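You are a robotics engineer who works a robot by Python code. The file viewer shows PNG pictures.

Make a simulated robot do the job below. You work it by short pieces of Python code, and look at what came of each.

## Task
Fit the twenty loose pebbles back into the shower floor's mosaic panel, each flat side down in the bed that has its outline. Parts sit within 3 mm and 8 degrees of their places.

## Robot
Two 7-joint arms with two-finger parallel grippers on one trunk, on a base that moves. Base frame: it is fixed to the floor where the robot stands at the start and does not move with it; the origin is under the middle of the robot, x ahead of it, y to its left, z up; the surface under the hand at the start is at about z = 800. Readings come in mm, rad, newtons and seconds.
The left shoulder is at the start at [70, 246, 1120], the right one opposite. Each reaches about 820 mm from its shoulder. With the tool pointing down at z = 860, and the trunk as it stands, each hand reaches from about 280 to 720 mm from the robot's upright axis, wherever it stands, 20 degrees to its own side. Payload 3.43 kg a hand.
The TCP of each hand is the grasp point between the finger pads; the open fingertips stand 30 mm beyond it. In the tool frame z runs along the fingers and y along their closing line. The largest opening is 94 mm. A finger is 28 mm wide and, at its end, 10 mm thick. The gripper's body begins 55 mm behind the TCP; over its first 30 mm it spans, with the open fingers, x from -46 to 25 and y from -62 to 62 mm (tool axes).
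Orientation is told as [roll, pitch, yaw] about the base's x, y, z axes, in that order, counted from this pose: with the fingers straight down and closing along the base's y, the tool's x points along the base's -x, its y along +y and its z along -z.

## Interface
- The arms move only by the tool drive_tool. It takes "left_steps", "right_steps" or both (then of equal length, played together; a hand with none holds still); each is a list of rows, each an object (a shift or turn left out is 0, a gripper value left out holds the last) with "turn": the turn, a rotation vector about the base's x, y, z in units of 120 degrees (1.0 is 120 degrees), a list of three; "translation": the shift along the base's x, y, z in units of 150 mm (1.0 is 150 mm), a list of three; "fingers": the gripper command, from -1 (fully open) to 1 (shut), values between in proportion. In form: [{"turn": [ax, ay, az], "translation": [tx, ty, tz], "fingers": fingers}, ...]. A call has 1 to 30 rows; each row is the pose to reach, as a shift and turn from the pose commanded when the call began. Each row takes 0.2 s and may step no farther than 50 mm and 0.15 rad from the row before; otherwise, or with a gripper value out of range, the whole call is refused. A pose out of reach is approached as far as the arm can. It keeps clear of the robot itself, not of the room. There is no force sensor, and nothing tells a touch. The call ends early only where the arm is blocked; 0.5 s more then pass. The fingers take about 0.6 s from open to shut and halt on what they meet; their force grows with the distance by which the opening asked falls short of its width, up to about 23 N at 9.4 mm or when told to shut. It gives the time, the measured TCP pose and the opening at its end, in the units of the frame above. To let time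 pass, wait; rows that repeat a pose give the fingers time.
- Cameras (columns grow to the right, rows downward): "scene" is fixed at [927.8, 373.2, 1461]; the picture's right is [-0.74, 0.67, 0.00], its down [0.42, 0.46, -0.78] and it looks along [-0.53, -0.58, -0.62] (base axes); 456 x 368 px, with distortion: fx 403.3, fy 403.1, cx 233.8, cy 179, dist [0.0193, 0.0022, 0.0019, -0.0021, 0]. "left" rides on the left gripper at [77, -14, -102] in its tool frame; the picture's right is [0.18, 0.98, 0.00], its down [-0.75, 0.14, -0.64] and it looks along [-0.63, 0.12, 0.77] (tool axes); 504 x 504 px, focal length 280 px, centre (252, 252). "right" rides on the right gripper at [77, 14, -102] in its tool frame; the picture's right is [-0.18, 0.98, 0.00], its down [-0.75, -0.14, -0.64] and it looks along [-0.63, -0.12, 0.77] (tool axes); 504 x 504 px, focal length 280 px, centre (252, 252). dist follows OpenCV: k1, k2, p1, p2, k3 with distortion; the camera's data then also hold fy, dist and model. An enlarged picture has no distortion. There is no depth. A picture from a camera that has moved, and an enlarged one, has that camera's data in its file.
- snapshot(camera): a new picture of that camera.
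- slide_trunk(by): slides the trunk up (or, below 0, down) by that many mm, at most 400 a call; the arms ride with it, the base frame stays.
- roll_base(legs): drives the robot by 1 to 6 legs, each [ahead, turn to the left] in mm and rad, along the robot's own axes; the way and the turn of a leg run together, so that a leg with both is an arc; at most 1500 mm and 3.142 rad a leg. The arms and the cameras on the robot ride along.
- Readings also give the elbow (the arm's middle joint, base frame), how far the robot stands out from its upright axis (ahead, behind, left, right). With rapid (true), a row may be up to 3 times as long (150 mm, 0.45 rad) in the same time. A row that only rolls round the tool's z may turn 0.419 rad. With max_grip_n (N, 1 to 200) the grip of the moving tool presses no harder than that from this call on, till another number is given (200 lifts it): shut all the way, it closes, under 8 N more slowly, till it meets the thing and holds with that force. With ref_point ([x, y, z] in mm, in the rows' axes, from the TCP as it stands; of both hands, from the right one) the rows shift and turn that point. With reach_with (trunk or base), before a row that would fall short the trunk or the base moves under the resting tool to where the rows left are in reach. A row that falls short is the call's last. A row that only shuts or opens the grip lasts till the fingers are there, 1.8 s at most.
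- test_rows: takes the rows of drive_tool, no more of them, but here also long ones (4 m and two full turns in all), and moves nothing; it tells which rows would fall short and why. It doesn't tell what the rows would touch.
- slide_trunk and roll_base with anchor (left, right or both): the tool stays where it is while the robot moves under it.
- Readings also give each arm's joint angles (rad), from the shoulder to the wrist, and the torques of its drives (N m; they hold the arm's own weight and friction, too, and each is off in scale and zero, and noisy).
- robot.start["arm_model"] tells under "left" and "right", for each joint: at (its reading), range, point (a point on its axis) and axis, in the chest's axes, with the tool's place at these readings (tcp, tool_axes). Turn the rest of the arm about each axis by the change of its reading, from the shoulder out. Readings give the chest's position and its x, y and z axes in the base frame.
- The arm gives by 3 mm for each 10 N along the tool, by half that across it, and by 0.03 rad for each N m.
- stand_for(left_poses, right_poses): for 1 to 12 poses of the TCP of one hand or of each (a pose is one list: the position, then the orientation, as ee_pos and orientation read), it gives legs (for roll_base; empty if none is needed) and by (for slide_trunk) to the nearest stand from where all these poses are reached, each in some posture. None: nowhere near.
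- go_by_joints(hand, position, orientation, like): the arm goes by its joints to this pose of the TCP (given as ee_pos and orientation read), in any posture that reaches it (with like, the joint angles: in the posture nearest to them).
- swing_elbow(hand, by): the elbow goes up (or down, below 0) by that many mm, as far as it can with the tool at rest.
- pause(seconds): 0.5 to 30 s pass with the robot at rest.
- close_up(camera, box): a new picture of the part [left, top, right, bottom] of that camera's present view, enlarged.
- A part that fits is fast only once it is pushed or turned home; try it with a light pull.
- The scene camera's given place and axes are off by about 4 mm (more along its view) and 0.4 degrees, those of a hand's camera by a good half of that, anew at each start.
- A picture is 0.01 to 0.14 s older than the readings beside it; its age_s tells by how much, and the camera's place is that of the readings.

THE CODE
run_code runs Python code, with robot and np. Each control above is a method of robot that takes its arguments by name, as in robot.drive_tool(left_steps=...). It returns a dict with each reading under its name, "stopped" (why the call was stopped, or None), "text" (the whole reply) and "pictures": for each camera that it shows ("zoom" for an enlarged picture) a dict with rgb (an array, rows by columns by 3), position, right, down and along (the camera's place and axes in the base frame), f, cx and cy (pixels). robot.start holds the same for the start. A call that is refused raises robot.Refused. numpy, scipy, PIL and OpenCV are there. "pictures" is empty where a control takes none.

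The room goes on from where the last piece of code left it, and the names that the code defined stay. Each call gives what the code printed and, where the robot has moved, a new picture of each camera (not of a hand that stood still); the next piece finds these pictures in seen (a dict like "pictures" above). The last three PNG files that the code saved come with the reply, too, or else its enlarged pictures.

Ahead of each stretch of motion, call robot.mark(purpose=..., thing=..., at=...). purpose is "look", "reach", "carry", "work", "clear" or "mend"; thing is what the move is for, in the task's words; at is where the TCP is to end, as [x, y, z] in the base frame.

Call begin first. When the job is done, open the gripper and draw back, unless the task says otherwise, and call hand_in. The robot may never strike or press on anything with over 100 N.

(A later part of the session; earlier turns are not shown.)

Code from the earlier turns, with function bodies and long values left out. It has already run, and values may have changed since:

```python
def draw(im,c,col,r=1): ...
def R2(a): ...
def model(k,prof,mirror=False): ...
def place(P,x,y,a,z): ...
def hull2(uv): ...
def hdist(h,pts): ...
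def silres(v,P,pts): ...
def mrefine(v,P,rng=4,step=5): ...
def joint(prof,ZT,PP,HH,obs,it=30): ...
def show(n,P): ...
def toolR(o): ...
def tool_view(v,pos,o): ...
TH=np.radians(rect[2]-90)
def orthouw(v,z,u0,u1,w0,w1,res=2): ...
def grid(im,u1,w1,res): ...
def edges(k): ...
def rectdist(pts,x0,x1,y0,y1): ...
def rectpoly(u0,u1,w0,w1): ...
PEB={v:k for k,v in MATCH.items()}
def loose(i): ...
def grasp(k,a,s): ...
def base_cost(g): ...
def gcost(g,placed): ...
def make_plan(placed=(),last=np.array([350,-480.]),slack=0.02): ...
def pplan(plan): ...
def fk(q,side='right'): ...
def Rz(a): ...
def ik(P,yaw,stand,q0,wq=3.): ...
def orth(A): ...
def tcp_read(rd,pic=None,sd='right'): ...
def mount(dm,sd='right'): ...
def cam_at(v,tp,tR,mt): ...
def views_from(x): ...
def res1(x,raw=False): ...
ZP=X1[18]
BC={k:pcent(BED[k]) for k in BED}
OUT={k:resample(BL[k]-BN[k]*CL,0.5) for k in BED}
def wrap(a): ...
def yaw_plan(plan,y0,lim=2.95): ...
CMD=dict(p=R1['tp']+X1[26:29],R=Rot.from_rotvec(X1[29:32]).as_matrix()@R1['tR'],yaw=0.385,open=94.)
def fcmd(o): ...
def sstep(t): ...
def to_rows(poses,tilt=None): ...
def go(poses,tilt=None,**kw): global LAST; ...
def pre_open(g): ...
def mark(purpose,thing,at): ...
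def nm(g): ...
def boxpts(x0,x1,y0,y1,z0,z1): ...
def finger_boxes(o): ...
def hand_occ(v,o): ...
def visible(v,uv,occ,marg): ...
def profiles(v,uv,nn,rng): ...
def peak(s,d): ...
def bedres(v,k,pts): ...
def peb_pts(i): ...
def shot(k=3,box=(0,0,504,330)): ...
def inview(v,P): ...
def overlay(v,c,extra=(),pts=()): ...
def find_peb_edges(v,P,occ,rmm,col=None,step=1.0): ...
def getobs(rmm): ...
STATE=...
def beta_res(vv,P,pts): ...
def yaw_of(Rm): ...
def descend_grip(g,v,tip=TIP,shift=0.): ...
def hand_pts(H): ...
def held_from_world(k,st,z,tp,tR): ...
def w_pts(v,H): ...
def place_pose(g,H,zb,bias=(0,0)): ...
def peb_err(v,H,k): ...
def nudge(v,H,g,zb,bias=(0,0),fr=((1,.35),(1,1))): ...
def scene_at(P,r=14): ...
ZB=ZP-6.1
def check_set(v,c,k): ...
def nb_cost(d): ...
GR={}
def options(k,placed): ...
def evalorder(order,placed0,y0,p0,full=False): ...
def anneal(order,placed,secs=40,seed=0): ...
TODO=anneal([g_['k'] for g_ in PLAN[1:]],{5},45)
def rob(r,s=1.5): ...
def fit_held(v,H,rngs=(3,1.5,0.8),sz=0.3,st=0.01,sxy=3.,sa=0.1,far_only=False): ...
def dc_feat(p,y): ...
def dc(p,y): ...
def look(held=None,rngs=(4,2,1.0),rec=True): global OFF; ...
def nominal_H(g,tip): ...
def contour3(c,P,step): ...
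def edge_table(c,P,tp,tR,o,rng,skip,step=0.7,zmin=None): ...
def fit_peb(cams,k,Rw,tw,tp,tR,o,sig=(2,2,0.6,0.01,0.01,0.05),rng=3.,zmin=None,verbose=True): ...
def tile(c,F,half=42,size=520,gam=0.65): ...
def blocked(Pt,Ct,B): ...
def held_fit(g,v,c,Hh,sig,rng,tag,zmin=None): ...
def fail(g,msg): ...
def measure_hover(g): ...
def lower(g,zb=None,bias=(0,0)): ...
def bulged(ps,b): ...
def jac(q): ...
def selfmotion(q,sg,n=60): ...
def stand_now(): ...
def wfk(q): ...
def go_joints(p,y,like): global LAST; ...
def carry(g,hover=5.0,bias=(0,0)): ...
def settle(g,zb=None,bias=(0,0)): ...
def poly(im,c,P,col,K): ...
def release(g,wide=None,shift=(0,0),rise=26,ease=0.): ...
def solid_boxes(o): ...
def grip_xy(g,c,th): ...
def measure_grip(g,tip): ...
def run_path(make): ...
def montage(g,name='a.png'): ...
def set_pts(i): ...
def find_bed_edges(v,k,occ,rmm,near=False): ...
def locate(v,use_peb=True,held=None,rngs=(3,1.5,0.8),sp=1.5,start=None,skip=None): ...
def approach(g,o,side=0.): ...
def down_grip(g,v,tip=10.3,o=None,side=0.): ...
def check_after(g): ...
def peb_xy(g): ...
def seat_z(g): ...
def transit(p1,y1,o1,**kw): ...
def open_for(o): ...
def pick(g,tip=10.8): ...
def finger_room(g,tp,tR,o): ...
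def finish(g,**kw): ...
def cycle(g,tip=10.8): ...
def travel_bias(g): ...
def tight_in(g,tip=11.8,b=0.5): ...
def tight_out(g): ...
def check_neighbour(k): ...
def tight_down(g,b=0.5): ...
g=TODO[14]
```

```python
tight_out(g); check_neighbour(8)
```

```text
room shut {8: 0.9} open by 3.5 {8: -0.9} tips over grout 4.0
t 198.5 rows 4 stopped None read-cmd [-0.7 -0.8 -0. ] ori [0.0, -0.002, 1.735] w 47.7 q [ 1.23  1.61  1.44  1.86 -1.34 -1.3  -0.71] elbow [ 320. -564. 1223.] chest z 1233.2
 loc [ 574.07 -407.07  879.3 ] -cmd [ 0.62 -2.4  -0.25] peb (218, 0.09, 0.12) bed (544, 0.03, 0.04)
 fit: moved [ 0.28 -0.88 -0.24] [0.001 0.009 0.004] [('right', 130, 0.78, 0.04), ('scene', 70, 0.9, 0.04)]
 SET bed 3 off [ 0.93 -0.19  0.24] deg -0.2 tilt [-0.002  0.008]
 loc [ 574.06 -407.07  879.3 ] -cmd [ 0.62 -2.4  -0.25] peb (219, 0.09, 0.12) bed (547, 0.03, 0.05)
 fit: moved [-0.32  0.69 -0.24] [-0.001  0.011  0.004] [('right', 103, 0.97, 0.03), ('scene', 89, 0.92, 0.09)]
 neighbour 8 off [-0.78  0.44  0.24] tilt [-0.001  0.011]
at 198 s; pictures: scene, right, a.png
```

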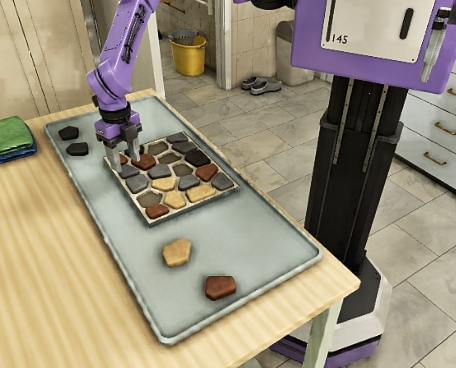

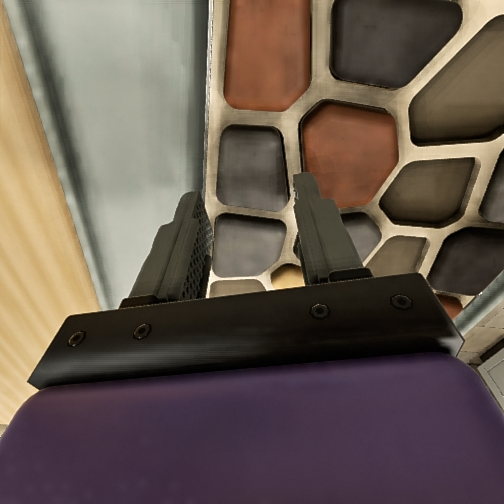

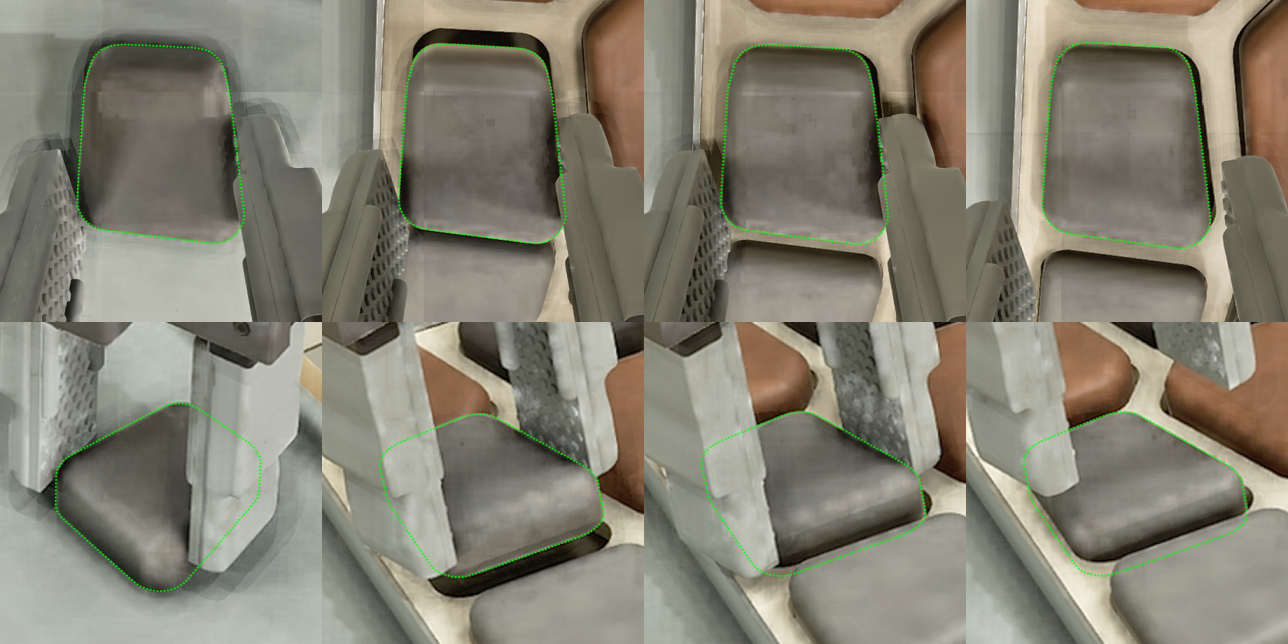

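```python
STATE[PEB[8]]=('set',*(BC[8]+[-0.78,0.44]),0.)
def rooms(g_,placed,extra=3.5):
    n=np.array([np.cos(g_['a']),np.sin(g_['a'])]); t=np.array([-n[1],n[0]]); B_=np.stack([t,n],1); A={};Bd={}; e=(extra-0.8)/2; s=g_['s']
    for j in placed:
        st=STATE[PEB[j]]; P=OUT[j]@R2(st[3]).T+st[1:3] if st[0]=='set' else OUT[j]+BC[j]; p=(P-BC[g_['k']])@B_
        a=rectdist(p,s-13.7,s+13.7,g_['yA']+e,g_['yA']+e+10.3); b=rectdist(p,s-13.7,s+13.7,g_['yB']-e-10.3,g_['yB']-e)
        if a<4: A[j]=round(float(a),1)
        if b<4: Bd[j]=round(float(b),1)
    return A,Bd
placed={k for k in range(20) if STATE[PEB[k]][0]=='set'}
for gg in TODO[15:]:
    k=gg['k']; print('bed',k,'planned a',round(np.degrees(gg['a']-TH)%360),'s',gg['s'],rooms(gg,placed))
    for g_ in GR[k]:
        A,Bd=rooms(g_,placed)
        if g_['marg']>3.5 and min(list(Bd.values())+[9])>0.3 and g_['s']%2==0: print('    a %.0f s %.0f marg %.1f xb %.1f len %.0f'%(np.degrees(g_['a']-TH)%360,g_['s'],g_['marg'],g_['xb'],g_['hi']-g_['lo']),A,Bd,{j:d for j,d in g_['pk'].items() if isinstance(j,str)})
    placed=placed|{k}
```

```text
bed 1 planned a 140 s -5.0 ({0: 3.8, 5: -1.4}, {2: 3.3})
    a 140 s -10 marg 3.9 xb -0.7 len 13 {0: -1.2, 5: -1.4} {} {}
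    a 140 s -8 marg 5.9 xb -0.7 len 15 {0: 0.8, 5: -1.4} {} {}
    a 140 s -6 marg 7.9 xb -0.7 len 17 {0: 2.8, 5: -1.4} {} {}
    a 140 s -4 marg 9.1 xb -0.7 len 19 {5: -1.4} {2: 2.3} {}
    a 213 s 0 marg 10.5 xb -2.6 len 26 {6: -1.6} {0: 2.2} {}
    a 213 s 2 marg 8.5 xb -2.6 len 24 {6: -1.6} {} {}
    a 213 s 4 marg 6.5 xb -2.6 len 22 {6: -1.6} {} {}
    a 213 s 6 marg 4.5 xb -2.6 len 20 {6: -1.6} {} {}
bed 12 planned a 77 s 0.0 ({11: -2.5}, {})
    a 77 s -6 marg 4.3 xb 2.9 len 21 {11: -2.5} {} {}
    a 77 s -4 marg 6.3 xb 2.9 len 23 {11: -2.5} {} {}
    a 77 s -2 marg 8.3 xb 2.9 len 25 {11: -2.5} {} {}
    a 77 s 0 marg 10.3 xb 2.9 len 27 {11: -2.5} {} {}
    a 77 s 2 marg 10.8 xb 2.9 len 25 {11: -2.5} {17: 2.5} {}
    a 77 s 4 marg 10.8 xb 2.9 len 23 {11: -2.5} {17: 0.5} {'rim': (np.float64(42.8), np.float64(5.5))}
bed 13 planned a 93 s 6.0 ({12: -1.4}, {})
    a 93 s 4 marg 5.0 xb 12.4 len 27 {12: -1.4} {} {}
    a 93 s 6 marg 6.4 xb 12.4 len 26 {12: -1.4} {} {}
    a 93 s 8 marg 6.4 xb 12.4 len 24 {12: -1.4} {} {}
    a 93 s 10 marg 6.4 xb 12.4 len 22 {12: -1.4} {} {}
    a 93 s 12 marg 6.4 xb 12.4 len 20 {12: -1.4} {18: 3.2} {}
    a 93 s 14 marg 6.4 xb 12.4 len 18 {12: -1.4, 17: 2.6} {18: 1.2} {}
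bed 14 planned a 102 s -3.0 ({13: -1.4}, {})
    a 102 s -10 marg 7.7 xb -4.5 len 26 {13: -1.4} {9: 1.9} {}
    a 102 s -8 marg 9.7 xb -4.5 len 27 {13: -1.4} {9: 3.9} {}
    a 102 s -6 marg 11.7 xb -4.5 len 27 {13: -1.4} {} {}
    a 102 s -4 marg 12.8 xb -4.5 len 27 {13: -1.4} {} {}
    a 102 s -2 marg 10.8 xb -4.5 len 27 {13: -1.4} {} {}
    a 102 s 0 marg 8.8 xb -4.5 len 27 {13: -1.4} {} {}
    a 102 s 2 marg 6.8 xb -4.5 len 26 {13: -1.4} {} {}
    a 102 s 4 marg 4.8 xb -4.5 len 24 {13: -1.4} {} {}
at 198 s; pictures: none, as the robot has not moved
```

```python
def check_neighbour(k):
    v,c=look(rec=False); tp,tR=v['loc']; sv=scene_at([*BC[k],820]); s=STATE[PEB[k]]
    F=fit_peb([c,sv],k,Rz(s[3]),np.r_[s[1:3],ZB],tp,tR,v['o'],sig=(1,1,.6,.015,.015,.03),rng=2.5,zmin=ZP+1.2); d=F['t']-[*BC[k],ZB]
    print(' neighbour',k,'off',np.round(d,2),'tilt',np.round(F['R'][:2,2],3))
    if sum(a[1] for a in F['info'])>80: STATE[PEB[k]]=('set',*(BC[k]+np.clip(d[:2],-1.1,1.1)),float(np.arctan2(F['R'][1,0],F['R'][0,0])))
g=TODO[15]; tight_in(g,12.1,0.6)
```

```text
== bed 1 pebble 4 {2: (np.float64(53.2), np.float64(2.7)), 5: (np.float64(0.2), np.float64(68.8))}
t 200.9 rows 10 stopped None read-cmd [ 0.3 -2.4 -1.3] ori [0.002, 0.0, 2.069] w 72.7 q [ 1.15  1.56  1.31  0.93 -0.79 -1.23 -2.1 ] elbow [ 328. -562. 1209.] chest z 1232.3
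 loc [ 596.77 -693.87  863.89] -cmd [ 2.9  -3.17 -0.11] peb (178, -0.01, 0.08) bed None
 fix [ -0.22   0.36 -19.55]
t 202.3 rows 4 stopped None read-cmd [-0.7 -2.   0.1] ori [0.001, 0.001, 2.059] w 57.6 q [ 1.12  1.51  1.27  0.87 -0.73 -1.17 -2.14] elbow [ 336. -558. 1204.] chest z 1232.3
 loc [ 596.68 -692.55  844.01] -cmd [ 3.03 -2.21 -0.44] peb (17, 0.0, 0.04) bed None
 fit: moved [-0.42  0.08 -0.26] [ 0.003 -0.     0.001] [('right', 216, 1.0, 0.06), ('scene', 117, 1.0, 0.31)]
 off nominal [ 0.33  0.06 -0.78] tip 11.32 W 58.6 read 57.6
t 206.4 rows 17 stopped None read-cmd [ 0.5 -1.3  0.3] ori [0.001, -0.003, 0.702] w 57.6 q [ 1.15  1.3   1.54  1.81 -1.4  -1.38  0.62] elbow [ 383. -518. 1188.] chest z 1232.7
 loc [ 591.63 -290.02  863.27] -cmd [ 0.4  -1.71  0.04] peb (266, 0.01, 0.09) bed (196, 0.02, 0.07)
 fit: moved [-0.2   0.01  0.43] [-0.    -0.002  0.001] [('right', 177, 0.82, 0.05), ('scene', 159, 0.98, 0.1)]
 pebble vs bed: xy [ 0.95 -0.65] deg 0.14 bottom over rim 4.85 tilt [-0.007 -0.001]
 room foreseen -0.6
 pebble vs bed: xy [ 0.95 -0.65] deg 0.14 bottom over rim 4.85 tilt [-0.007 -0.001]
t 207.7 rows 4 stopped None read-cmd [ 0.3 -0.9 -0.6] ori [-0.001, -0.006, 0.7] w 57.6 q [ 1.14  1.29  1.53  1.79 -1.42 -1.36  0.62] elbow [ 386. -517. 1186.] chest z 1232.7
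 loc [ 590.62 -289.77  853.59] -cmd [-0.06 -1.65 -0.15] peb (261, 0.05, 0.09) bed (170, 0.02, 0.06)
 fit: moved [ 0.5  -0.15 -0.48] [ 0.001 -0.001 -0.003] [('right', 104, 0.97, 0.04), ('scene', 57, 0.84, 0.04)]
 pebble vs bed: xy [-0.26 -0.86] deg 0.16 bottom over rim -4.37 tilt [-0.011 -0.001]
 room shut {0: 4.1, 5: 0.8, 2: 3.2} opened {0: 4.1, 5: -0.9, 2: 3.2} tips over grout 3.7, pebble 4.4 deep
at 208 s; pictures: scene, right, a.png
```

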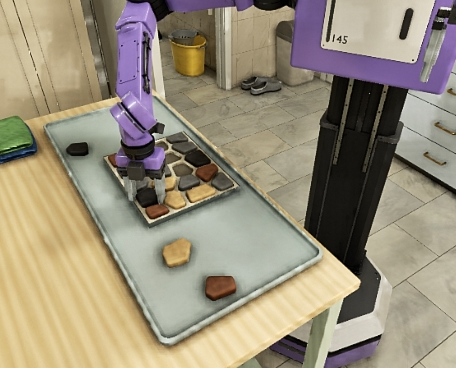

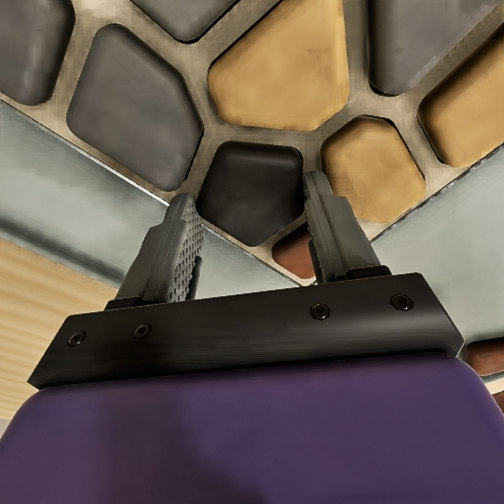

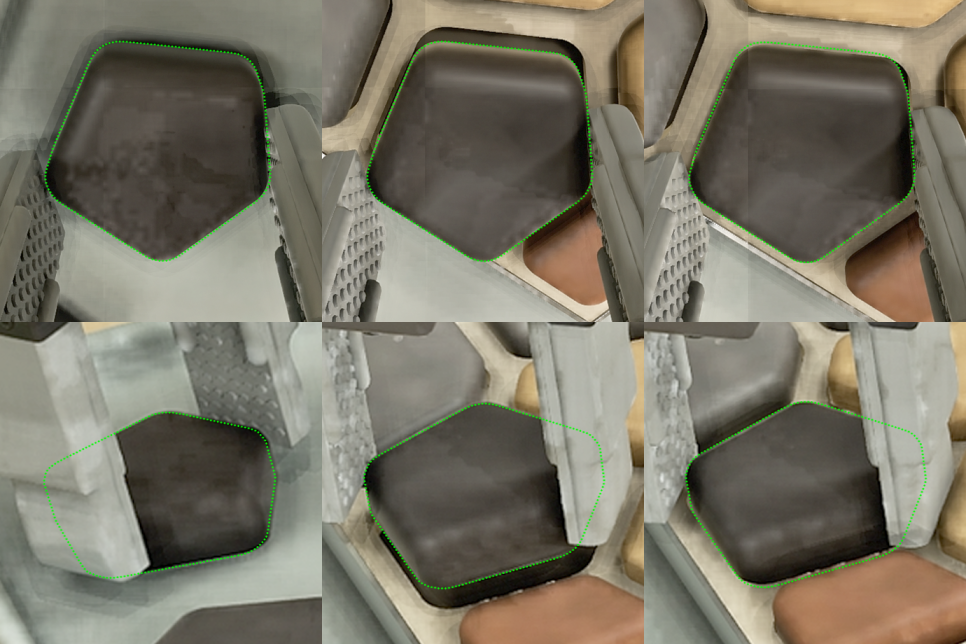

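```python
tight_out(g); check_neighbour(5); montage(g,'b.png')
g=TODO[16]; n=np.array([np.cos(g['a']),np.sin(g['a'])]); print('== bed',g['k']); pick(g,12.4); carry(g,5.0,-0.7*n); montage(g)
```

```text
room shut {0: 4.1, 5: 0.8, 2: 3.2} open by 3.5 {0: 4.1, 5: -0.9, 2: 3.2} tips over grout 3.7
t 209.2 rows 4 stopped None read-cmd [ 0.1 -2.4  1.5] ori [-0.002, 0.003, 0.702] w 61.0 q [ 1.19  1.33  1.53  1.84 -1.36 -1.44  0.65] elbow [ 383. -522. 1194.] chest z 1232.7
 loc [ 590.68 -290.67  880.42] -cmd [ 0.   -2.55  0.69] peb (326, 0.07, 0.12) bed (230, 0.04, 0.08)
 fit: moved [ 0.33 -0.9  -0.02] [-0.002 -0.001 -0.004] [('right', 149, 0.96, 0.02), ('scene', 84, 0.98, 0.06)]
 SET bed 1 off [ 0.33 -0.89  0.02] deg 0.2 tilt [ 0.    -0.002]
 loc [ 590.68 -290.67  880.45] -cmd [-0.   -2.55  0.72] peb (326, 0.04, 0.1) bed (226, 0.04, 0.08)
 fit: moved [ 0.12  1.17 -0.23] [-0.009  0.01   0.008] [('right', 106, 0.97, 0.06), ('scene', 88, 0.7, 0.08)]
 neighbour 5 off [-0.95  0.82  0.23] tilt [ 0.013 -0.   ]
== bed 12
t 211.9 rows 11 stopped None read-cmd [-1.8 -0.   0.3] ori [0.005, -0.002, 0.828] w 72.0 q [ 1.24  0.39  1.56  1.15 -1.33 -1.57  0.81] elbow [ 470. -280. 1144.] chest z 1235.0
 loc [620.29   6.21 864.04] -cmd [-1.1  -0.79  0.04] peb (211, -0.02, 0.07) bed None
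 fix [  0.47  -0.06 -19.44]
t 213.3 rows 4 stopped None read-cmd [ 0.9 -0.8 -0.8] ori [0.004, -0.001, 0.834] w 57.7 q [ 1.22  0.37  1.54  1.1  -1.35 -1.52  0.77] elbow [ 465. -275. 1136.] chest z 1235.0
 loc [621.21   5.93 844.07] -cmd [-0.65 -1.01 -0.5 ] peb (60, 0.01, 0.03) bed None
 fit: moved [-0.14 -0.2  -0.14] [ 0.001 -0.001  0.004] [('right', 197, 1.0, 0.06), ('scene', 106, 1.0, 0.04)]
 off nominal [-0.04 -0.2  -0.9 ] tip 11.50 W 58.2 read 57.7
t 218.2 rows 21 stopped None read-cmd [-0.2 -0.2  0.1] ori [0.001, -0.003, 2.769] w 57.7 q [ 1.08  1.66  1.41  2.26 -1.65 -1.24 -1.34] elbow [ 304. -570. 1230.] chest z 1234.9
 loc [ 461.25 -333.42  863.28] -cmd [ 1.86 -1.85 -0.18] peb (352, -0.03, 0.1) bed (508, 0.04, 0.07)
 fit: moved [ 0.03 -0.01 -0.01] [-0.    -0.017 -0.001] [('right', 195, 0.98, 0.05), ('scene', 122, 0.97, 0.12)]
 pebble vs bed: xy [-0.57 -0.62] deg 0.28 bottom over rim 5.15 tilt [ 0.016 -0.011]
at 218 s; pictures: scene, right, b.png, a.png
```

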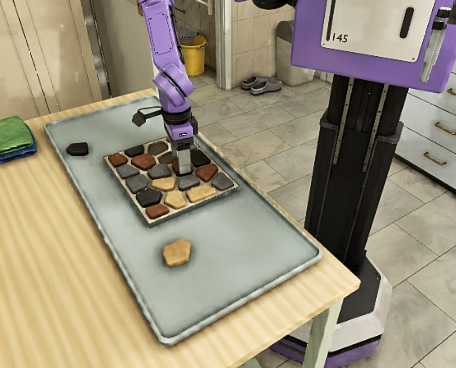

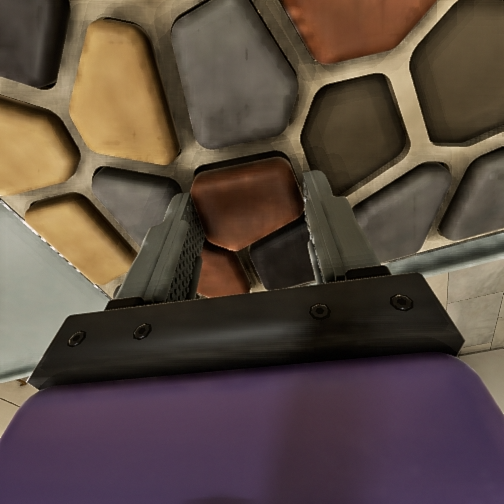

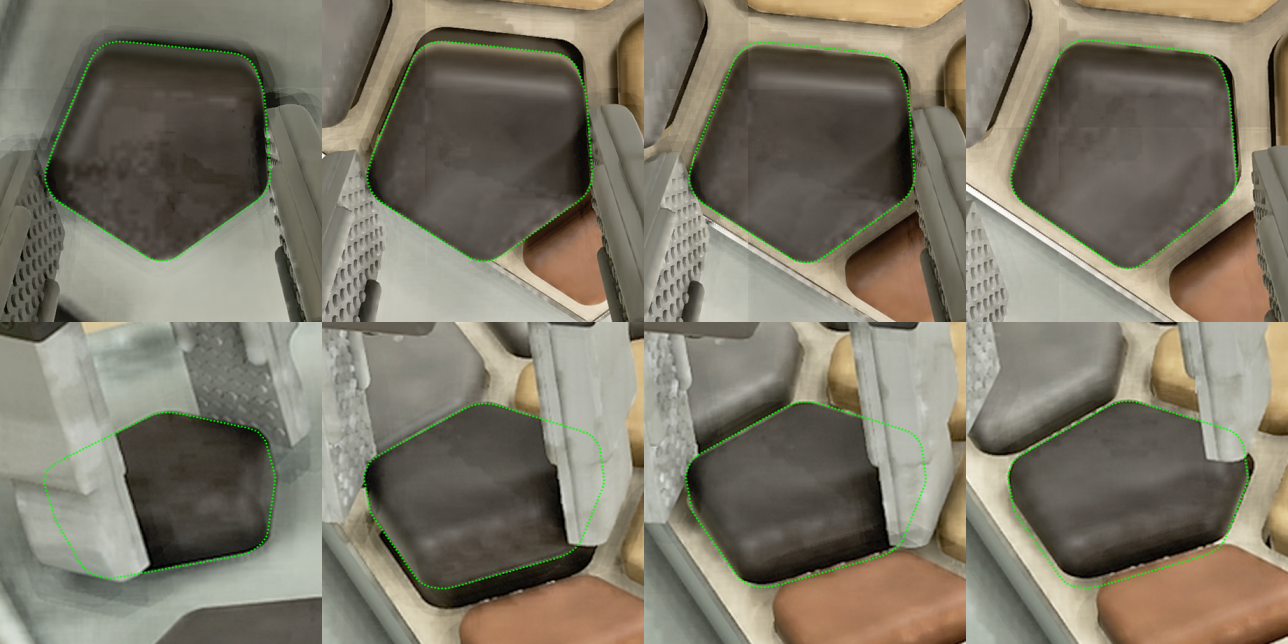

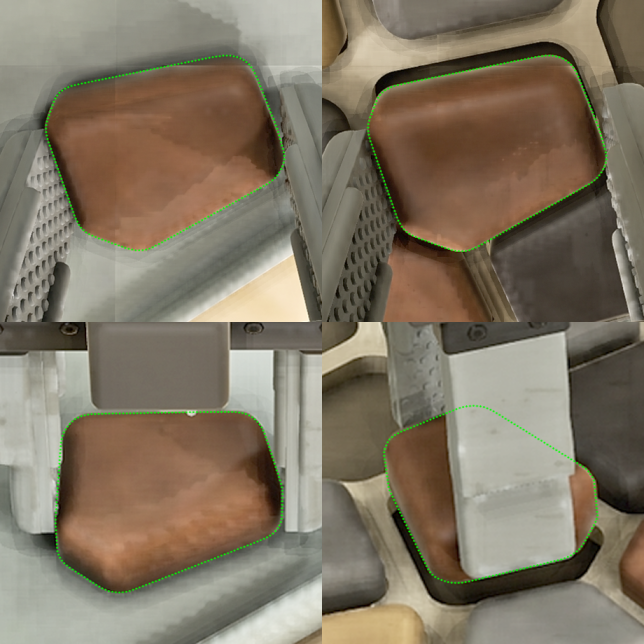

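```python
lower(g,ZP-0.8,-0.95*n); tp,tR=g['v3']['loc']; print(finger_room(g,tp,tR,g['v3']['o']),tp[2]-33.2-ZP, 'bias',-(peb_xy(g)-BC[12])@n); montage(g)
```

```text
pebble vs bed: xy [-0.57 -0.62] deg 0.28 bottom over rim 5.15 tilt [ 0.016 -0.011]
t 219.4 rows 4 stopped None read-cmd [-1.3 -0.7 -1.7] ori [-0.001, -0.003, 2.764] w 57.7 q [ 1.08  1.65  1.4   2.25 -1.66 -1.22 -1.33] elbow [ 306. -574. 1228.] chest z 1234.9
 loc [ 461.7  -333.44  857.16] -cmd [ 2.11 -1.61 -0.36] peb (347, 0.01, 0.09) bed (487, 0.04, 0.06)
 fit: moved [-0.03 -0.29 -0.12] [-0.004  0.016 -0.004] [('right', 78, 0.82, 0.06), ('scene', 52, 0.91, 0.12)]
 pebble vs bed: xy [ 0.09 -0.42] deg 0.15 bottom over rim -0.86 tilt [ 0.002 -0.002]
{17: 5.3, 11: -0.1} 7.302365368490086 bias 0.3530094713182276
at 219 s; pictures: scene, right, a.png
```

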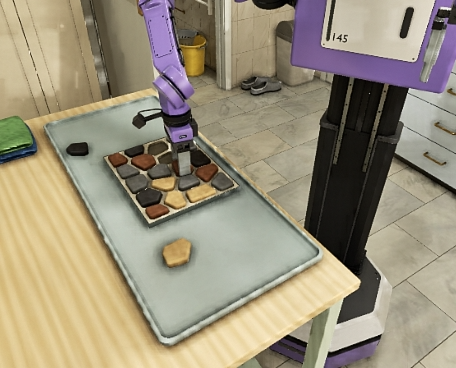

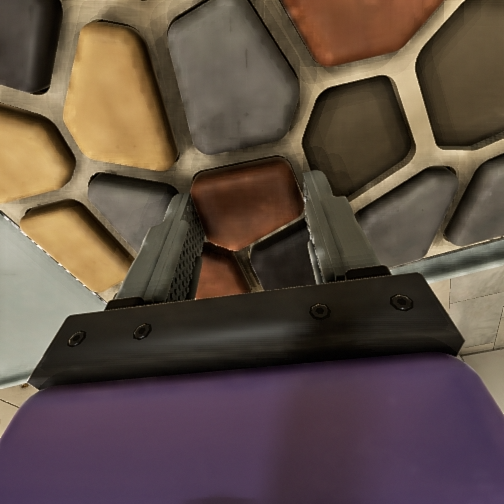

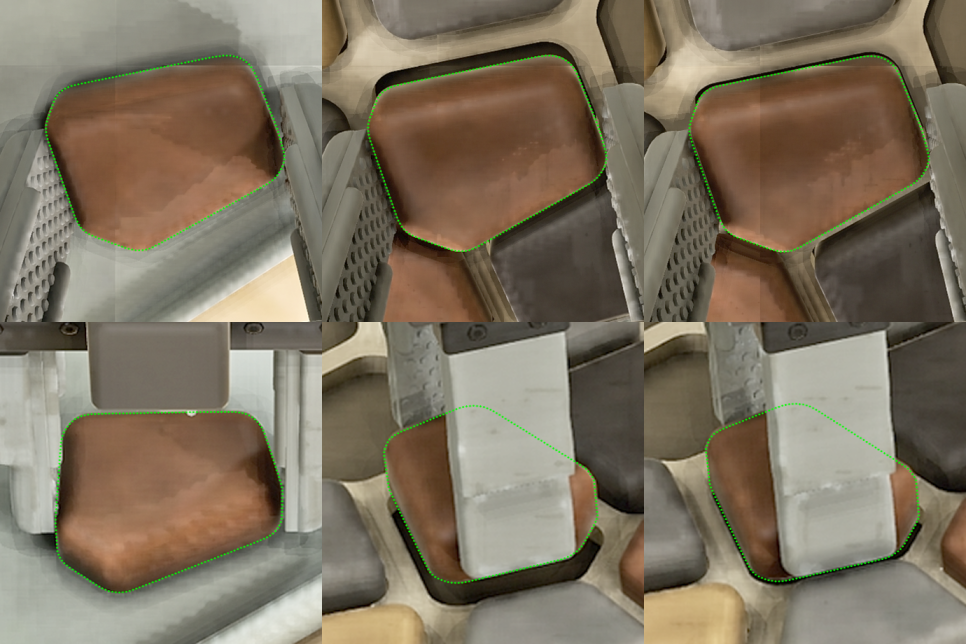

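```python
t=settle(g,ZP-4.2,-0.9*n); tp,tR=g['v3']['loc']; o0=g['v3']['o']; g['room']=finger_room(g,tp,tR,o0+3.5); g['deep']=ZP-t[2]; print(finger_room(g,tp,tR,o0),g['room'],g['deep'])
if g['deep']>3: tight_out(g); check_neighbour(11)
else: montage(g)
```

```text
pebble vs bed: xy [ 0.09 -0.42] deg 0.15 bottom over rim -0.86 tilt [ 0.002 -0.002]
t 220.2 rows 1 stopped None read-cmd [ 0.7 -0.4  1.7] ori [-0.001, -0.003, 2.764] w 57.7 q [ 1.07  1.65  1.39  2.24 -1.67 -1.21 -1.33] elbow [ 305. -570. 1226.] chest z 1234.8
 loc [ 461.31 -333.84  854.45] -cmd [ 2.15 -1.59  0.27] peb (341, 0.01, 0.1) bed (491, 0.04, 0.06)
 fit: moved [-0.01 -0.08 -0.1 ] [-0.004  0.01  -0.003] [('right', 90, 0.98, 0.04), ('scene', 49, 0.92, 0.12)]
 pebble vs bed: xy [-0.21 -0.75] deg 0.3 bottom over rim -3.47 tilt [-0.006  0.004]
{17: 5.0, 11: 0.4} {17: 5.0, 11: -1.3} 3.472120921544956
 room shut {17: 5.0, 11: 0.4} open by 3.5 {17: 5.0, 11: -1.3} tips over grout 4.6
t 221.7 rows 4 stopped None read-cmd [ 0.  -1.1 -0.3] ori [-0.001, -0.003, 2.764] w 61.6 q [ 1.11  1.7   1.42  2.3  -1.6  -1.28 -1.34] elbow [ 296. -574. 1234.] chest z 1234.9
 loc [ 461.28 -334.17  879.08] -cmd [ 2.12 -1.92 -1.1 ] peb (484, 0.02, 0.11) bed (579, 0.03, 0.07)
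 fit: moved [-0.13  1.07  0.23] [-0.001 -0.007 -0.012] [('right', 138, 0.95, 0.05), ('scene', 30, 0.59, 0.16)]
 SET bed 12 off [-0.57 -0.94 -0.23] deg 0.7 tilt [ 0.007 -0.002]
 loc [ 461.28 -334.18  879.09] -cmd [ 2.12 -1.93 -1.09] peb (485, -0.01, 0.12) bed (595, 0.03, 0.07)
 fit: moved [-0.17 -2.18 -0.09] [-0.007  0.005 -0.012] [('right', 69, 0.96, 0.02), ('scene', 95, 0.75, 0.05)]
 neighbour 11 off [-0.2   1.29  0.1 ] tilt [-0.002  0.008]
at 222 s; pictures: scene, right, a.png
```

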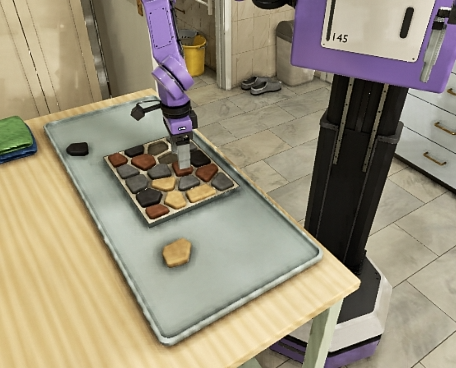

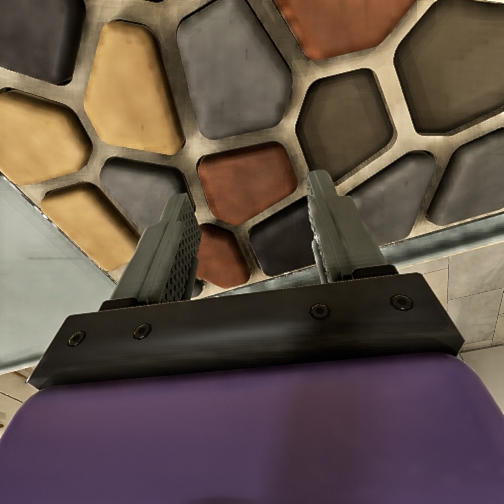

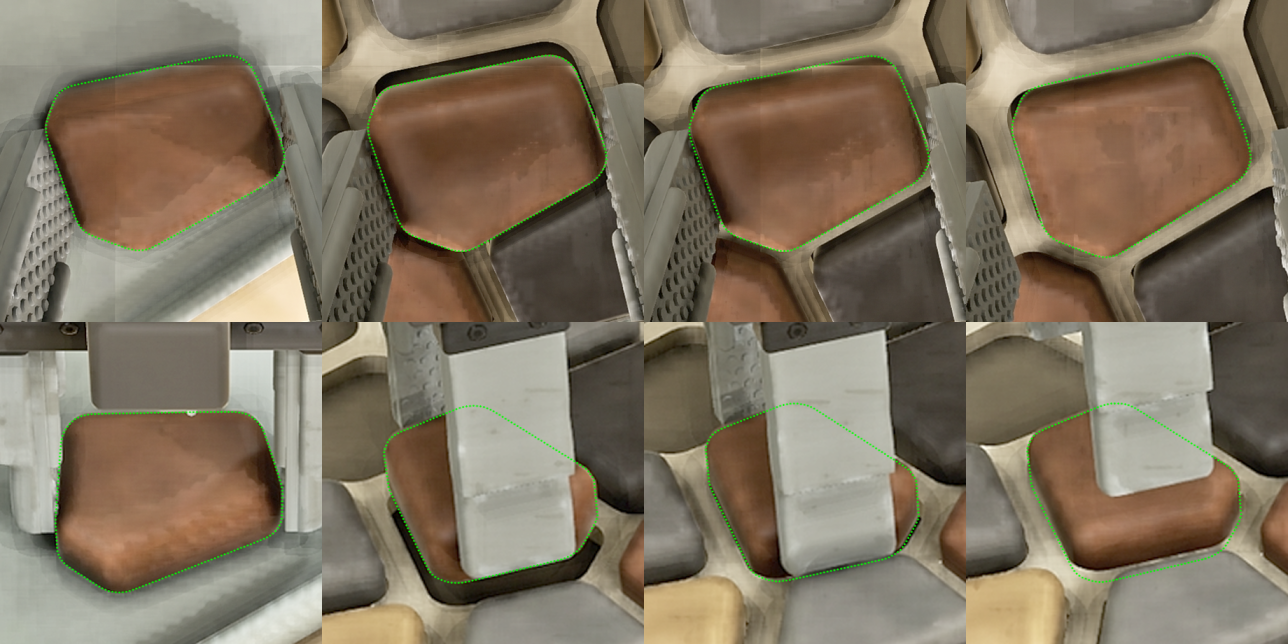

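```python
g=TODO[17]; n=np.array([np.cos(g['a']),np.sin(g['a'])]); print('== bed',g['k']); pick(g,12.5); carry(g,5.0,-0.8*n)
lower(g,ZP-0.8,-0.95*n); tp,tR=g['v3']['loc']; print(finger_room(g,tp,tR,g['v3']['o']),tp[2]-33.2-ZP, 'bias',-(peb_xy(g)-BC[g['k']])@n); montage(g)
```

```text
== bed 13
t 224.3 rows 11 stopped None read-cmd [-0.8 -2.1 -0.4] ori [0.0, 0.002, 2.415] w 64.7 q [ 1.15  1.61  1.42  1.28 -1.03 -1.21 -2.09] elbow [ 318. -566. 1220.] chest z 1232.9
 loc [ 609.64 -600.59  863.99] -cmd [ 2.65 -2.9  -0.01] peb (137, -0.07, 0.11) bed None
 fix [  0.06   0.42 -19.23]
t 225.8 rows 4 stopped None read-cmd [-0.3 -1.5 -0.1] ori [-0.001, 0.001, 2.405] w 48.9 q [ 1.13  1.58  1.39  1.24 -1.02 -1.15 -2.12] elbow [ 325. -564. 1214.] chest z 1232.9
 loc [ 609.8  -599.78  844.27] -cmd [ 2.76 -2.51 -0.5 ] peb None bed None
 fit: moved [ 0.16 -0.12  0.15] [ 0.002 -0.004  0.001] [('right', 195, 0.99, 0.13), ('scene', 138, 1.0, 0.43)]
 off nominal [ 0.29 -0.13 -0.51] tip 11.99 W 49.6 read 48.9
t 229.0 rows 14 stopped None read-cmd [-0.4 -0.9  0.7] ori [0.0, -0.004, 3.025] w 48.9 q [ 1.04  1.85  1.41  2.26 -1.61 -1.13 -1.83] elbow [ 258. -584. 1256.] chest z 1232.6
 loc [ 451.83 -395.38  864.29] -cmd [ 2.15 -1.99  0.3 ] peb (351, 0.03, 0.14) bed (454, 0.01, 0.06)
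 fit: moved [ 0.2  -0.31  0.06] [ 0.    -0.003  0.003] [('right', 157, 0.79, 0.09), ('scene', 125, 0.98, 0.08)]
 pebble vs bed: xy [-0.2  -0.71] deg -0.16 bottom over rim 5.56 tilt [ 0.012 -0.003]
 pebble vs bed: xy [-0.2  -0.71] deg -0.16 bottom over rim 5.56 tilt [ 0.012 -0.003]
t 230.2 rows 4 stopped None read-cmd [ 0.4 -1.3  0.5] ori [-0.001, -0.006, 3.021] w 48.9 q [ 1.03  1.83  1.4   2.24 -1.63 -1.12 -1.83] elbow [ 264. -583. 1250.] chest z 1232.6
 loc [ 452.25 -395.53  857.57] -cmd [ 2.47 -1.89 -0.06] peb (339, -0.0, 0.14) bed (408, 0.02, 0.06)
 fit: moved [0.08 0.01 0.01] [-0.002 -0.009  0.001] [('right', 80, 0.98, 0.04), ('scene', 57, 0.93, 0.04)]
 pebble vs bed: xy [ 0.2  -0.87] deg -0.3 bottom over rim -1.17 tilt [ 0.022 -0.003]
{12: 0.5} 7.718959878091255 bias 0.8471624564313924
at 230 s; pictures: scene, right, a.png
```

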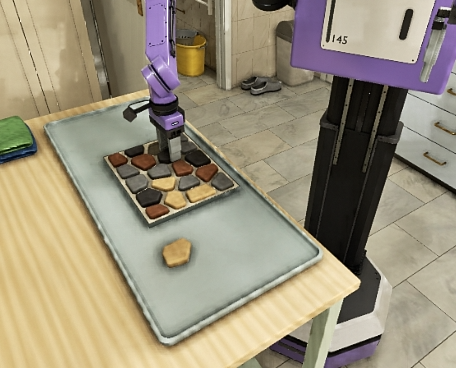

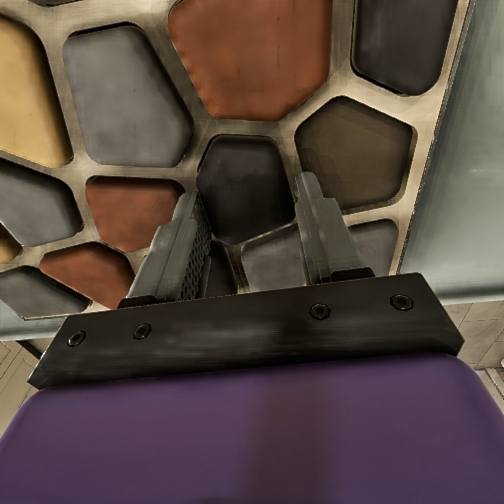

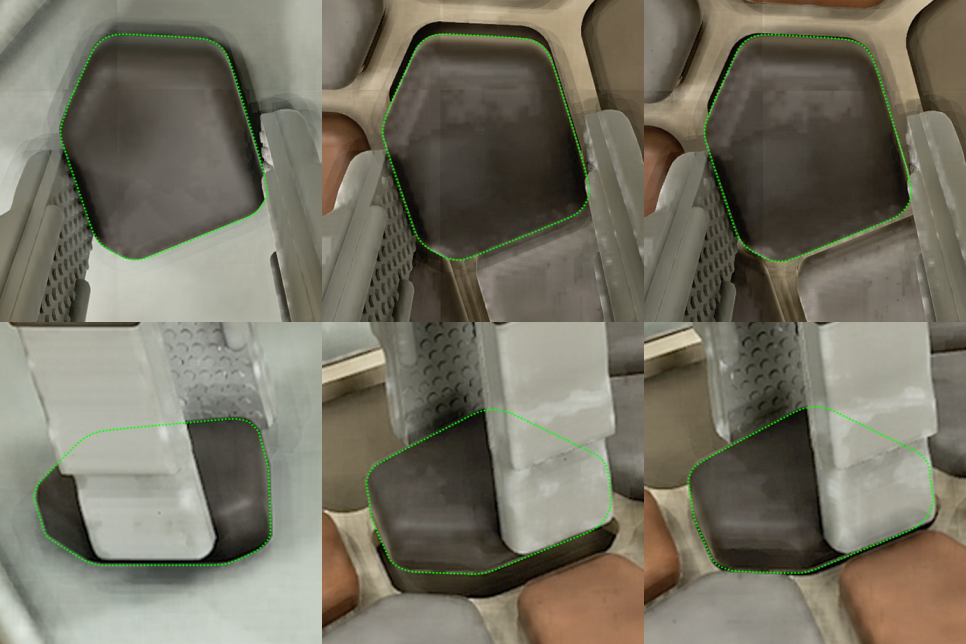

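```python
t=settle(g,ZP-4.6,-0.8*n); tp,tR=g['v3']['loc']; o0=g['v3']['o']; g['room']=finger_room(g,tp,tR,o0+3.5); g['deep']=ZP-t[2]; print(finger_room(g,tp,tR,o0),g['room'],g['deep'])
if g['deep']>3: tight_out(g); check_neighbour(12)
else: montage(g)
```

```text
pebble vs bed: xy [ 0.2  -0.87] deg -0.3 bottom over rim -1.17 tilt [ 0.022 -0.003]
t 230.8 rows 1 stopped None read-cmd [-0.2 -1.6  1.9] ori [-0.002, -0.004, 3.032] w 48.9 q [ 1.03  1.83  1.39  2.24 -1.64 -1.11 -1.84] elbow [ 263. -585. 1252.] chest z 1232.7
 loc [ 451.69 -395.27  855.09] -cmd [ 2.18 -1.69  0.89] peb (351, 0.01, 0.14) bed (446, 0.01, 0.06)
 fit: moved [-0.    0.08  0.11] [ 0.001 -0.005  0.003] [('right', 79, 0.98, 0.04), ('scene', 54, 0.93, 0.05)]
 pebble vs bed: xy [-0.37 -0.6 ] deg -0.02 bottom over rim -3.75 tilt [ 0.026 -0.006]
{12: 0.3} {12: -1.5} 3.7481871063583867
 room shut {12: 0.3} open by 3.5 {12: -1.5} tips over grout 5.2
t 232.2 rows 4 stopped None read-cmd [-0.1  1.5 -0.3] ori [-0.002, -0.002, 3.03] w 51.8 q [ 1.06  1.89  1.43  2.29 -1.57 -1.18 -1.84] elbow [ 251. -586. 1258.] chest z 1232.6
 loc [ 450.96 -394.16  880.27] -cmd [ 1.46 -0.58  0.07] peb (412, -0.01, 0.16) bed (516, 0.02, 0.07)
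 fit: moved [-0.21  0.93  0.45] [ 0.006 -0.006 -0.003] [('right', 128, 0.96, 0.06), ('scene', 74, 0.96, 0.04)]
 SET bed 13 off [-0.35 -0.85 -0.46] deg 0.2 tilt [ 0.005 -0.007]
 loc [ 450.97 -394.17  880.28] -cmd [ 1.47 -0.58  0.08] peb (414, -0.01, 0.16) bed (509, 0.02, 0.07)
 fit: moved [ 0.03 -2.12  0.05] [-0.004 -0.007 -0.003] [('right', 83, 0.97, 0.07), ('scene', 105, 0.99, 0.05)]
 neighbour 12 off [-0.38  1.14 -0.05] tilt [0.008 0.004]
at 232 s; pictures: scene, right, a.png
```

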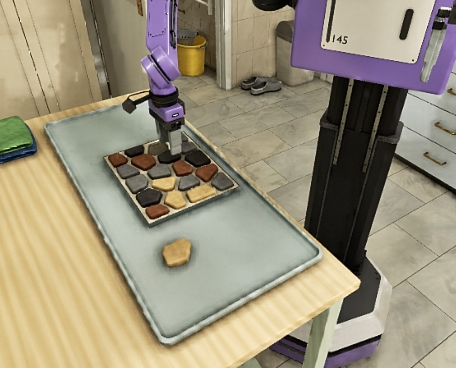

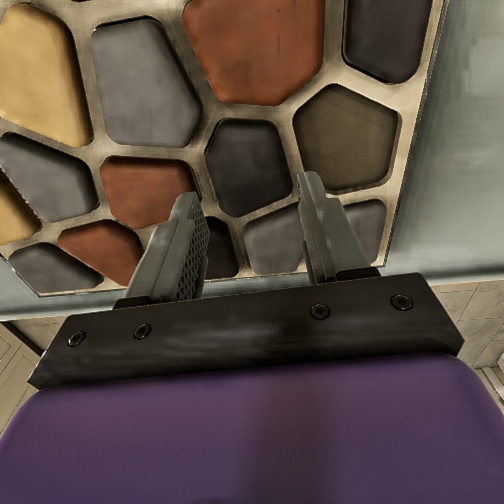

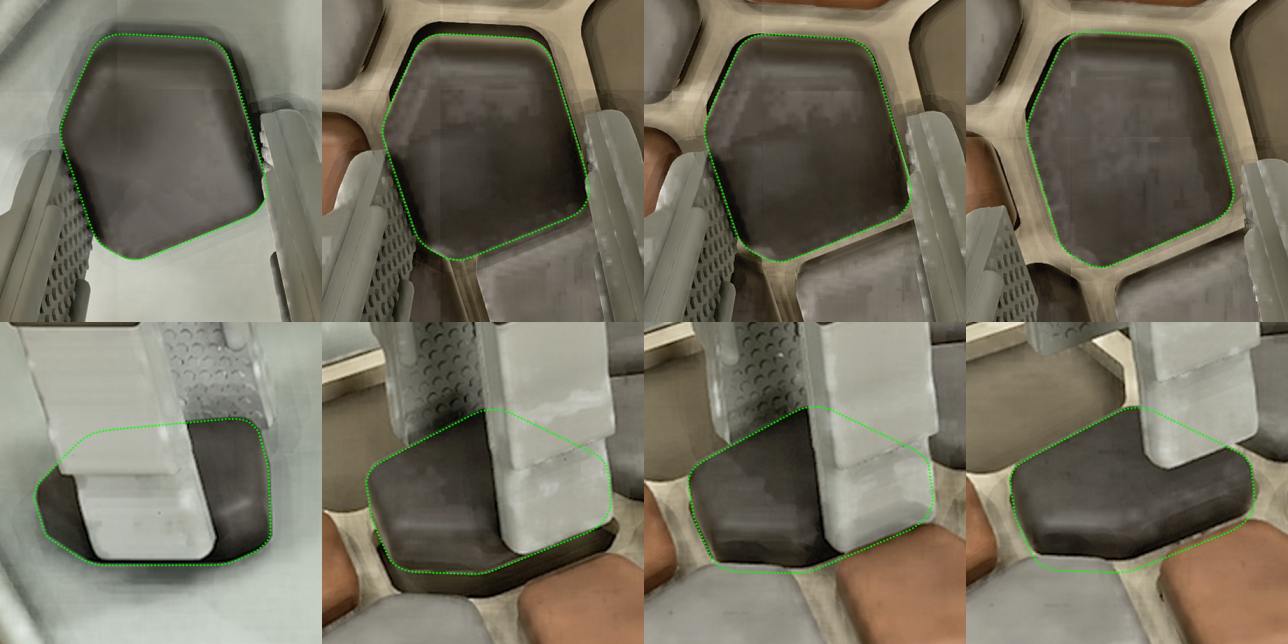

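```python
import inspect
g=TODO[18]; n=np.array([np.cos(g['a']),np.sin(g['a'])]); pick(g,12.5); carry(g,5.0,-0.8*n)
lower(g,ZP-0.8,-0.95*n); tp,tR=g['v3']['loc']; print(finger_room(g,tp,tR,g['v3']['o'])); montage(g)
```

```text
t 235.0 rows 11 stopped None read-cmd [-0.7 -0.9  0.6] ori [0.003, -0.003, 3.022] w 69.8 q [ 1.19  0.76  1.6   1.45 -1.36 -1.56 -1.46] elbow [ 460. -389. 1149.] chest z 1233.8
 loc [ 631.74 -115.33  864.01] -cmd [ 1.75 -1.12  0.01] peb (179, 0.05, 0.06) bed (73, 0.0, 0.03)
 fix [  0.02   0.46 -19.31]
t 236.4 rows 4 stopped None read-cmd [-0.5 -0.8  0.2] ori [0.003, -0.004, 3.012] w 54.7 q [ 1.15  0.74  1.61  1.42 -1.4  -1.53 -1.48] elbow [ 456. -380. 1138.] chest z 1232.7
 loc [ 631.52 -114.56  844.26] -cmd [ 1.5  -0.81 -0.42] peb (13, 0.4, 0.4) bed (54, -0.0, 0.04)
 fit: moved [ 0.12 -0.33 -0.11] [-0.001 -0.005  0.005] [('right', 219, 1.0, 0.06), ('scene', 108, 0.99, 0.09)]
 off nominal [ 0.42 -0.32 -0.78] tip 11.72 W 55.6 read 54.7
t 242.8 rows 29 stopped None read-cmd [ 0.5 -1.3 -0.2] ori [0.002, 0.001, 0.057] w 54.7 q [ 1.09  1.95  1.34  2.15 -1.52 -1.07  0.87] elbow [ 229. -590. 1263.] chest z 1231.7
 loc [ 456.13 -456.1   863.44] -cmd [ 0.5  -1.4  -0.27] peb (216, 0.12, 0.17) bed (247, 0.01, 0.04)
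 fit: moved [ 0.17  0.18 -0.25] [ 0.007  0.004 -0.002] [('right', 203, 0.94, 0.1), ('scene', 118, 0.98, 0.12)]
 pebble vs bed: xy [-0.03 -0.71] deg 0.31 bottom over rim 5.32 tilt [0.003 0.006]
 pebble vs bed: xy [-0.03 -0.71] deg 0.31 bottom over rim 5.32 tilt [0.003 0.006]
t 244.0 rows 4 stopped None read-cmd [ 0.5 -0.7  1. ] ori [0.003, 0.0, 0.05] w 54.7 q [ 1.09  1.94  1.33  2.14 -1.54 -1.05  0.88] elbow [ 231. -589. 1261.] chest z 1231.7
 loc [ 456.16 -456.08  857.42] -cmd [ 0.46 -1.12 -0.17] peb (183, 0.11, 0.16) bed (239, 0.0, 0.04)
 fit: moved [ 0.35 -0.01 -0.3 ] [-0.004 -0.014  0.002] [('right', 103, 0.75, 0.03), ('scene', 65, 0.94, 0.09)]
 pebble vs bed: xy [-0.18 -0.66] deg -0.3 bottom over rim -0.4 tilt [-0.011  0.001]
{13: 0.0}
at 244 s; pictures: scene, right, a.png
```

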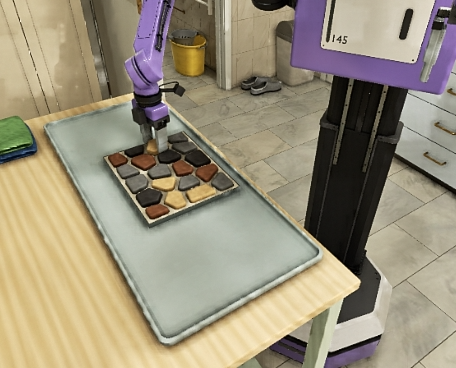

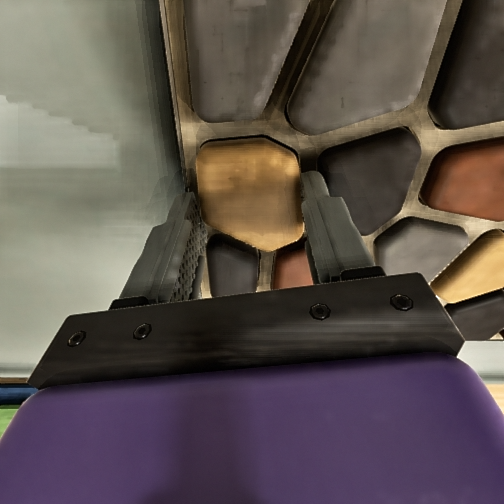

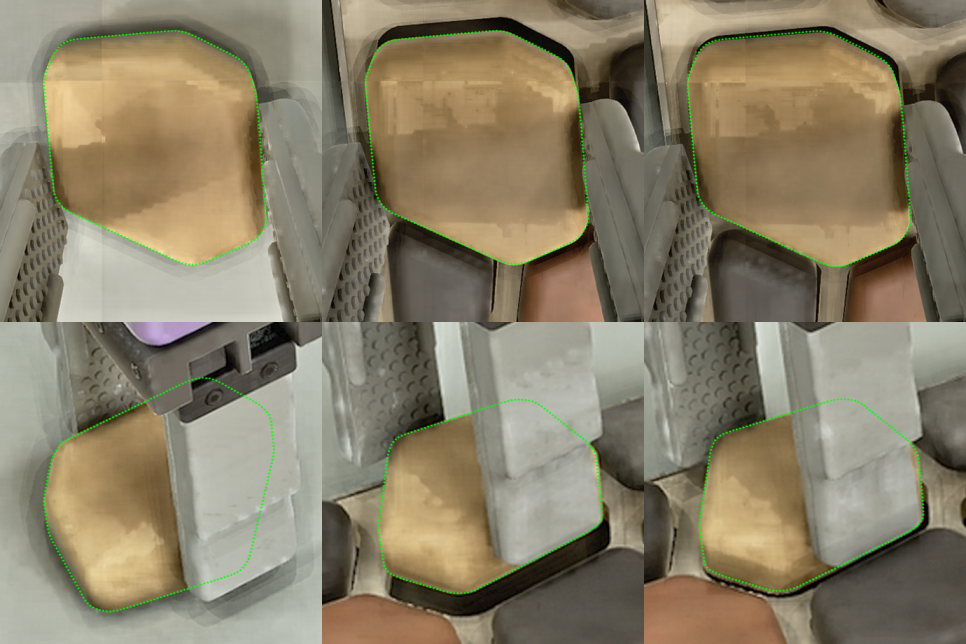

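```python
t=settle(g,ZP-4.6,-0.8*n); tp,tR=g['v3']['loc']; o0=g['v3']['o']; g['room']=finger_room(g,tp,tR,o0+3.5); g['deep']=ZP-t[2]
print(g['room'],g['deep'])
if g['deep']>3: tight_out(g); check_neighbour(13)
```

```text
pebble vs bed: xy [-0.18 -0.66] deg -0.3 bottom over rim -0.4 tilt [-0.011  0.001]
t 244.6 rows 1 stopped None read-cmd [ 0.5 -0.5  1.7] ori [0.009, 0.003, 0.057] w 54.7 q [ 1.09  1.93  1.32  2.13 -1.54 -1.04  0.87] elbow [ 234. -588. 1260.] chest z 1231.8
 loc [ 456.4  -456.13  854.81] -cmd [ 0.46 -1.04  1.42] peb (175, 0.07, 0.15) bed (214, 0.0, 0.05)
 fit: moved [ 0.2   0.06 -0.13] [ 0.001 -0.008 -0.002] [('right', 131, 0.98, 0.03), ('scene', 61, 0.94, 0.07)]
 pebble vs bed: xy [-0.18 -0.51] deg 0.29 bottom over rim -2.86 tilt [-0.017 -0.003]
{13: -1.8} 2.8625831750442785
at 245 s; pictures: scene, 1380_zoom.png, 1381_zoom.png, 1382_zoom.png
```

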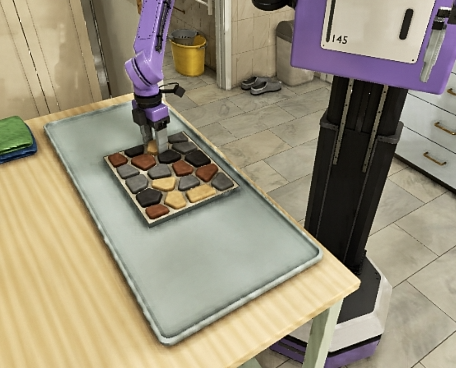

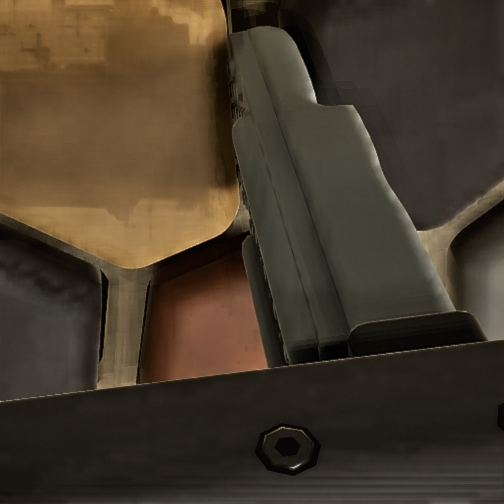

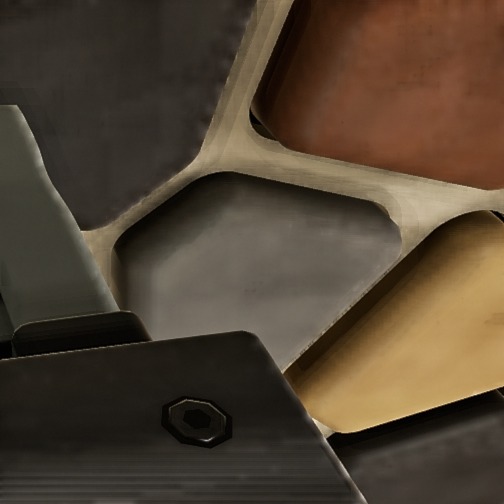

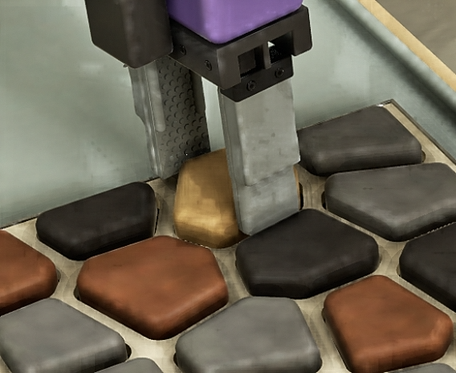

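```python
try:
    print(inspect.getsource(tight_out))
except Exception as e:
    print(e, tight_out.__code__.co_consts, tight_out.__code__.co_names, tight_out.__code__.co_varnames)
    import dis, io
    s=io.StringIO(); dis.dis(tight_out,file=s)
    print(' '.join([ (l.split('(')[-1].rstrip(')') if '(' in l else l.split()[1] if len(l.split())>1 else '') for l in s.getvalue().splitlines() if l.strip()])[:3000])
print(CMD)
print(finger_room(g,tp,tR,o0))
print(STATE[13] if 13 in STATE else None)
```

```text
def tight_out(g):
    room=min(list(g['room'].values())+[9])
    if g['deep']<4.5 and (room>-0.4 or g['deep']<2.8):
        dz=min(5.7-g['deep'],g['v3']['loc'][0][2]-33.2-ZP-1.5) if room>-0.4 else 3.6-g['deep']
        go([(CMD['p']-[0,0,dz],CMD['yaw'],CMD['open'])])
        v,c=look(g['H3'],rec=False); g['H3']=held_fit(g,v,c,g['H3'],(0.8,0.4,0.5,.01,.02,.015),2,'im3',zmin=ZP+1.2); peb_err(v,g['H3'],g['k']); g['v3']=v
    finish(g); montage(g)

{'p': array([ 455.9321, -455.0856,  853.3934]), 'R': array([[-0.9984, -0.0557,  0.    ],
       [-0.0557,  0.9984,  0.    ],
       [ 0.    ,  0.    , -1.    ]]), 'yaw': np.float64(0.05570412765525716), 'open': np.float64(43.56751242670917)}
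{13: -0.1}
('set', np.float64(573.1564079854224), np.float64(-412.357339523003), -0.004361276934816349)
at 245 s; pictures: none, as the robot has not moved
```

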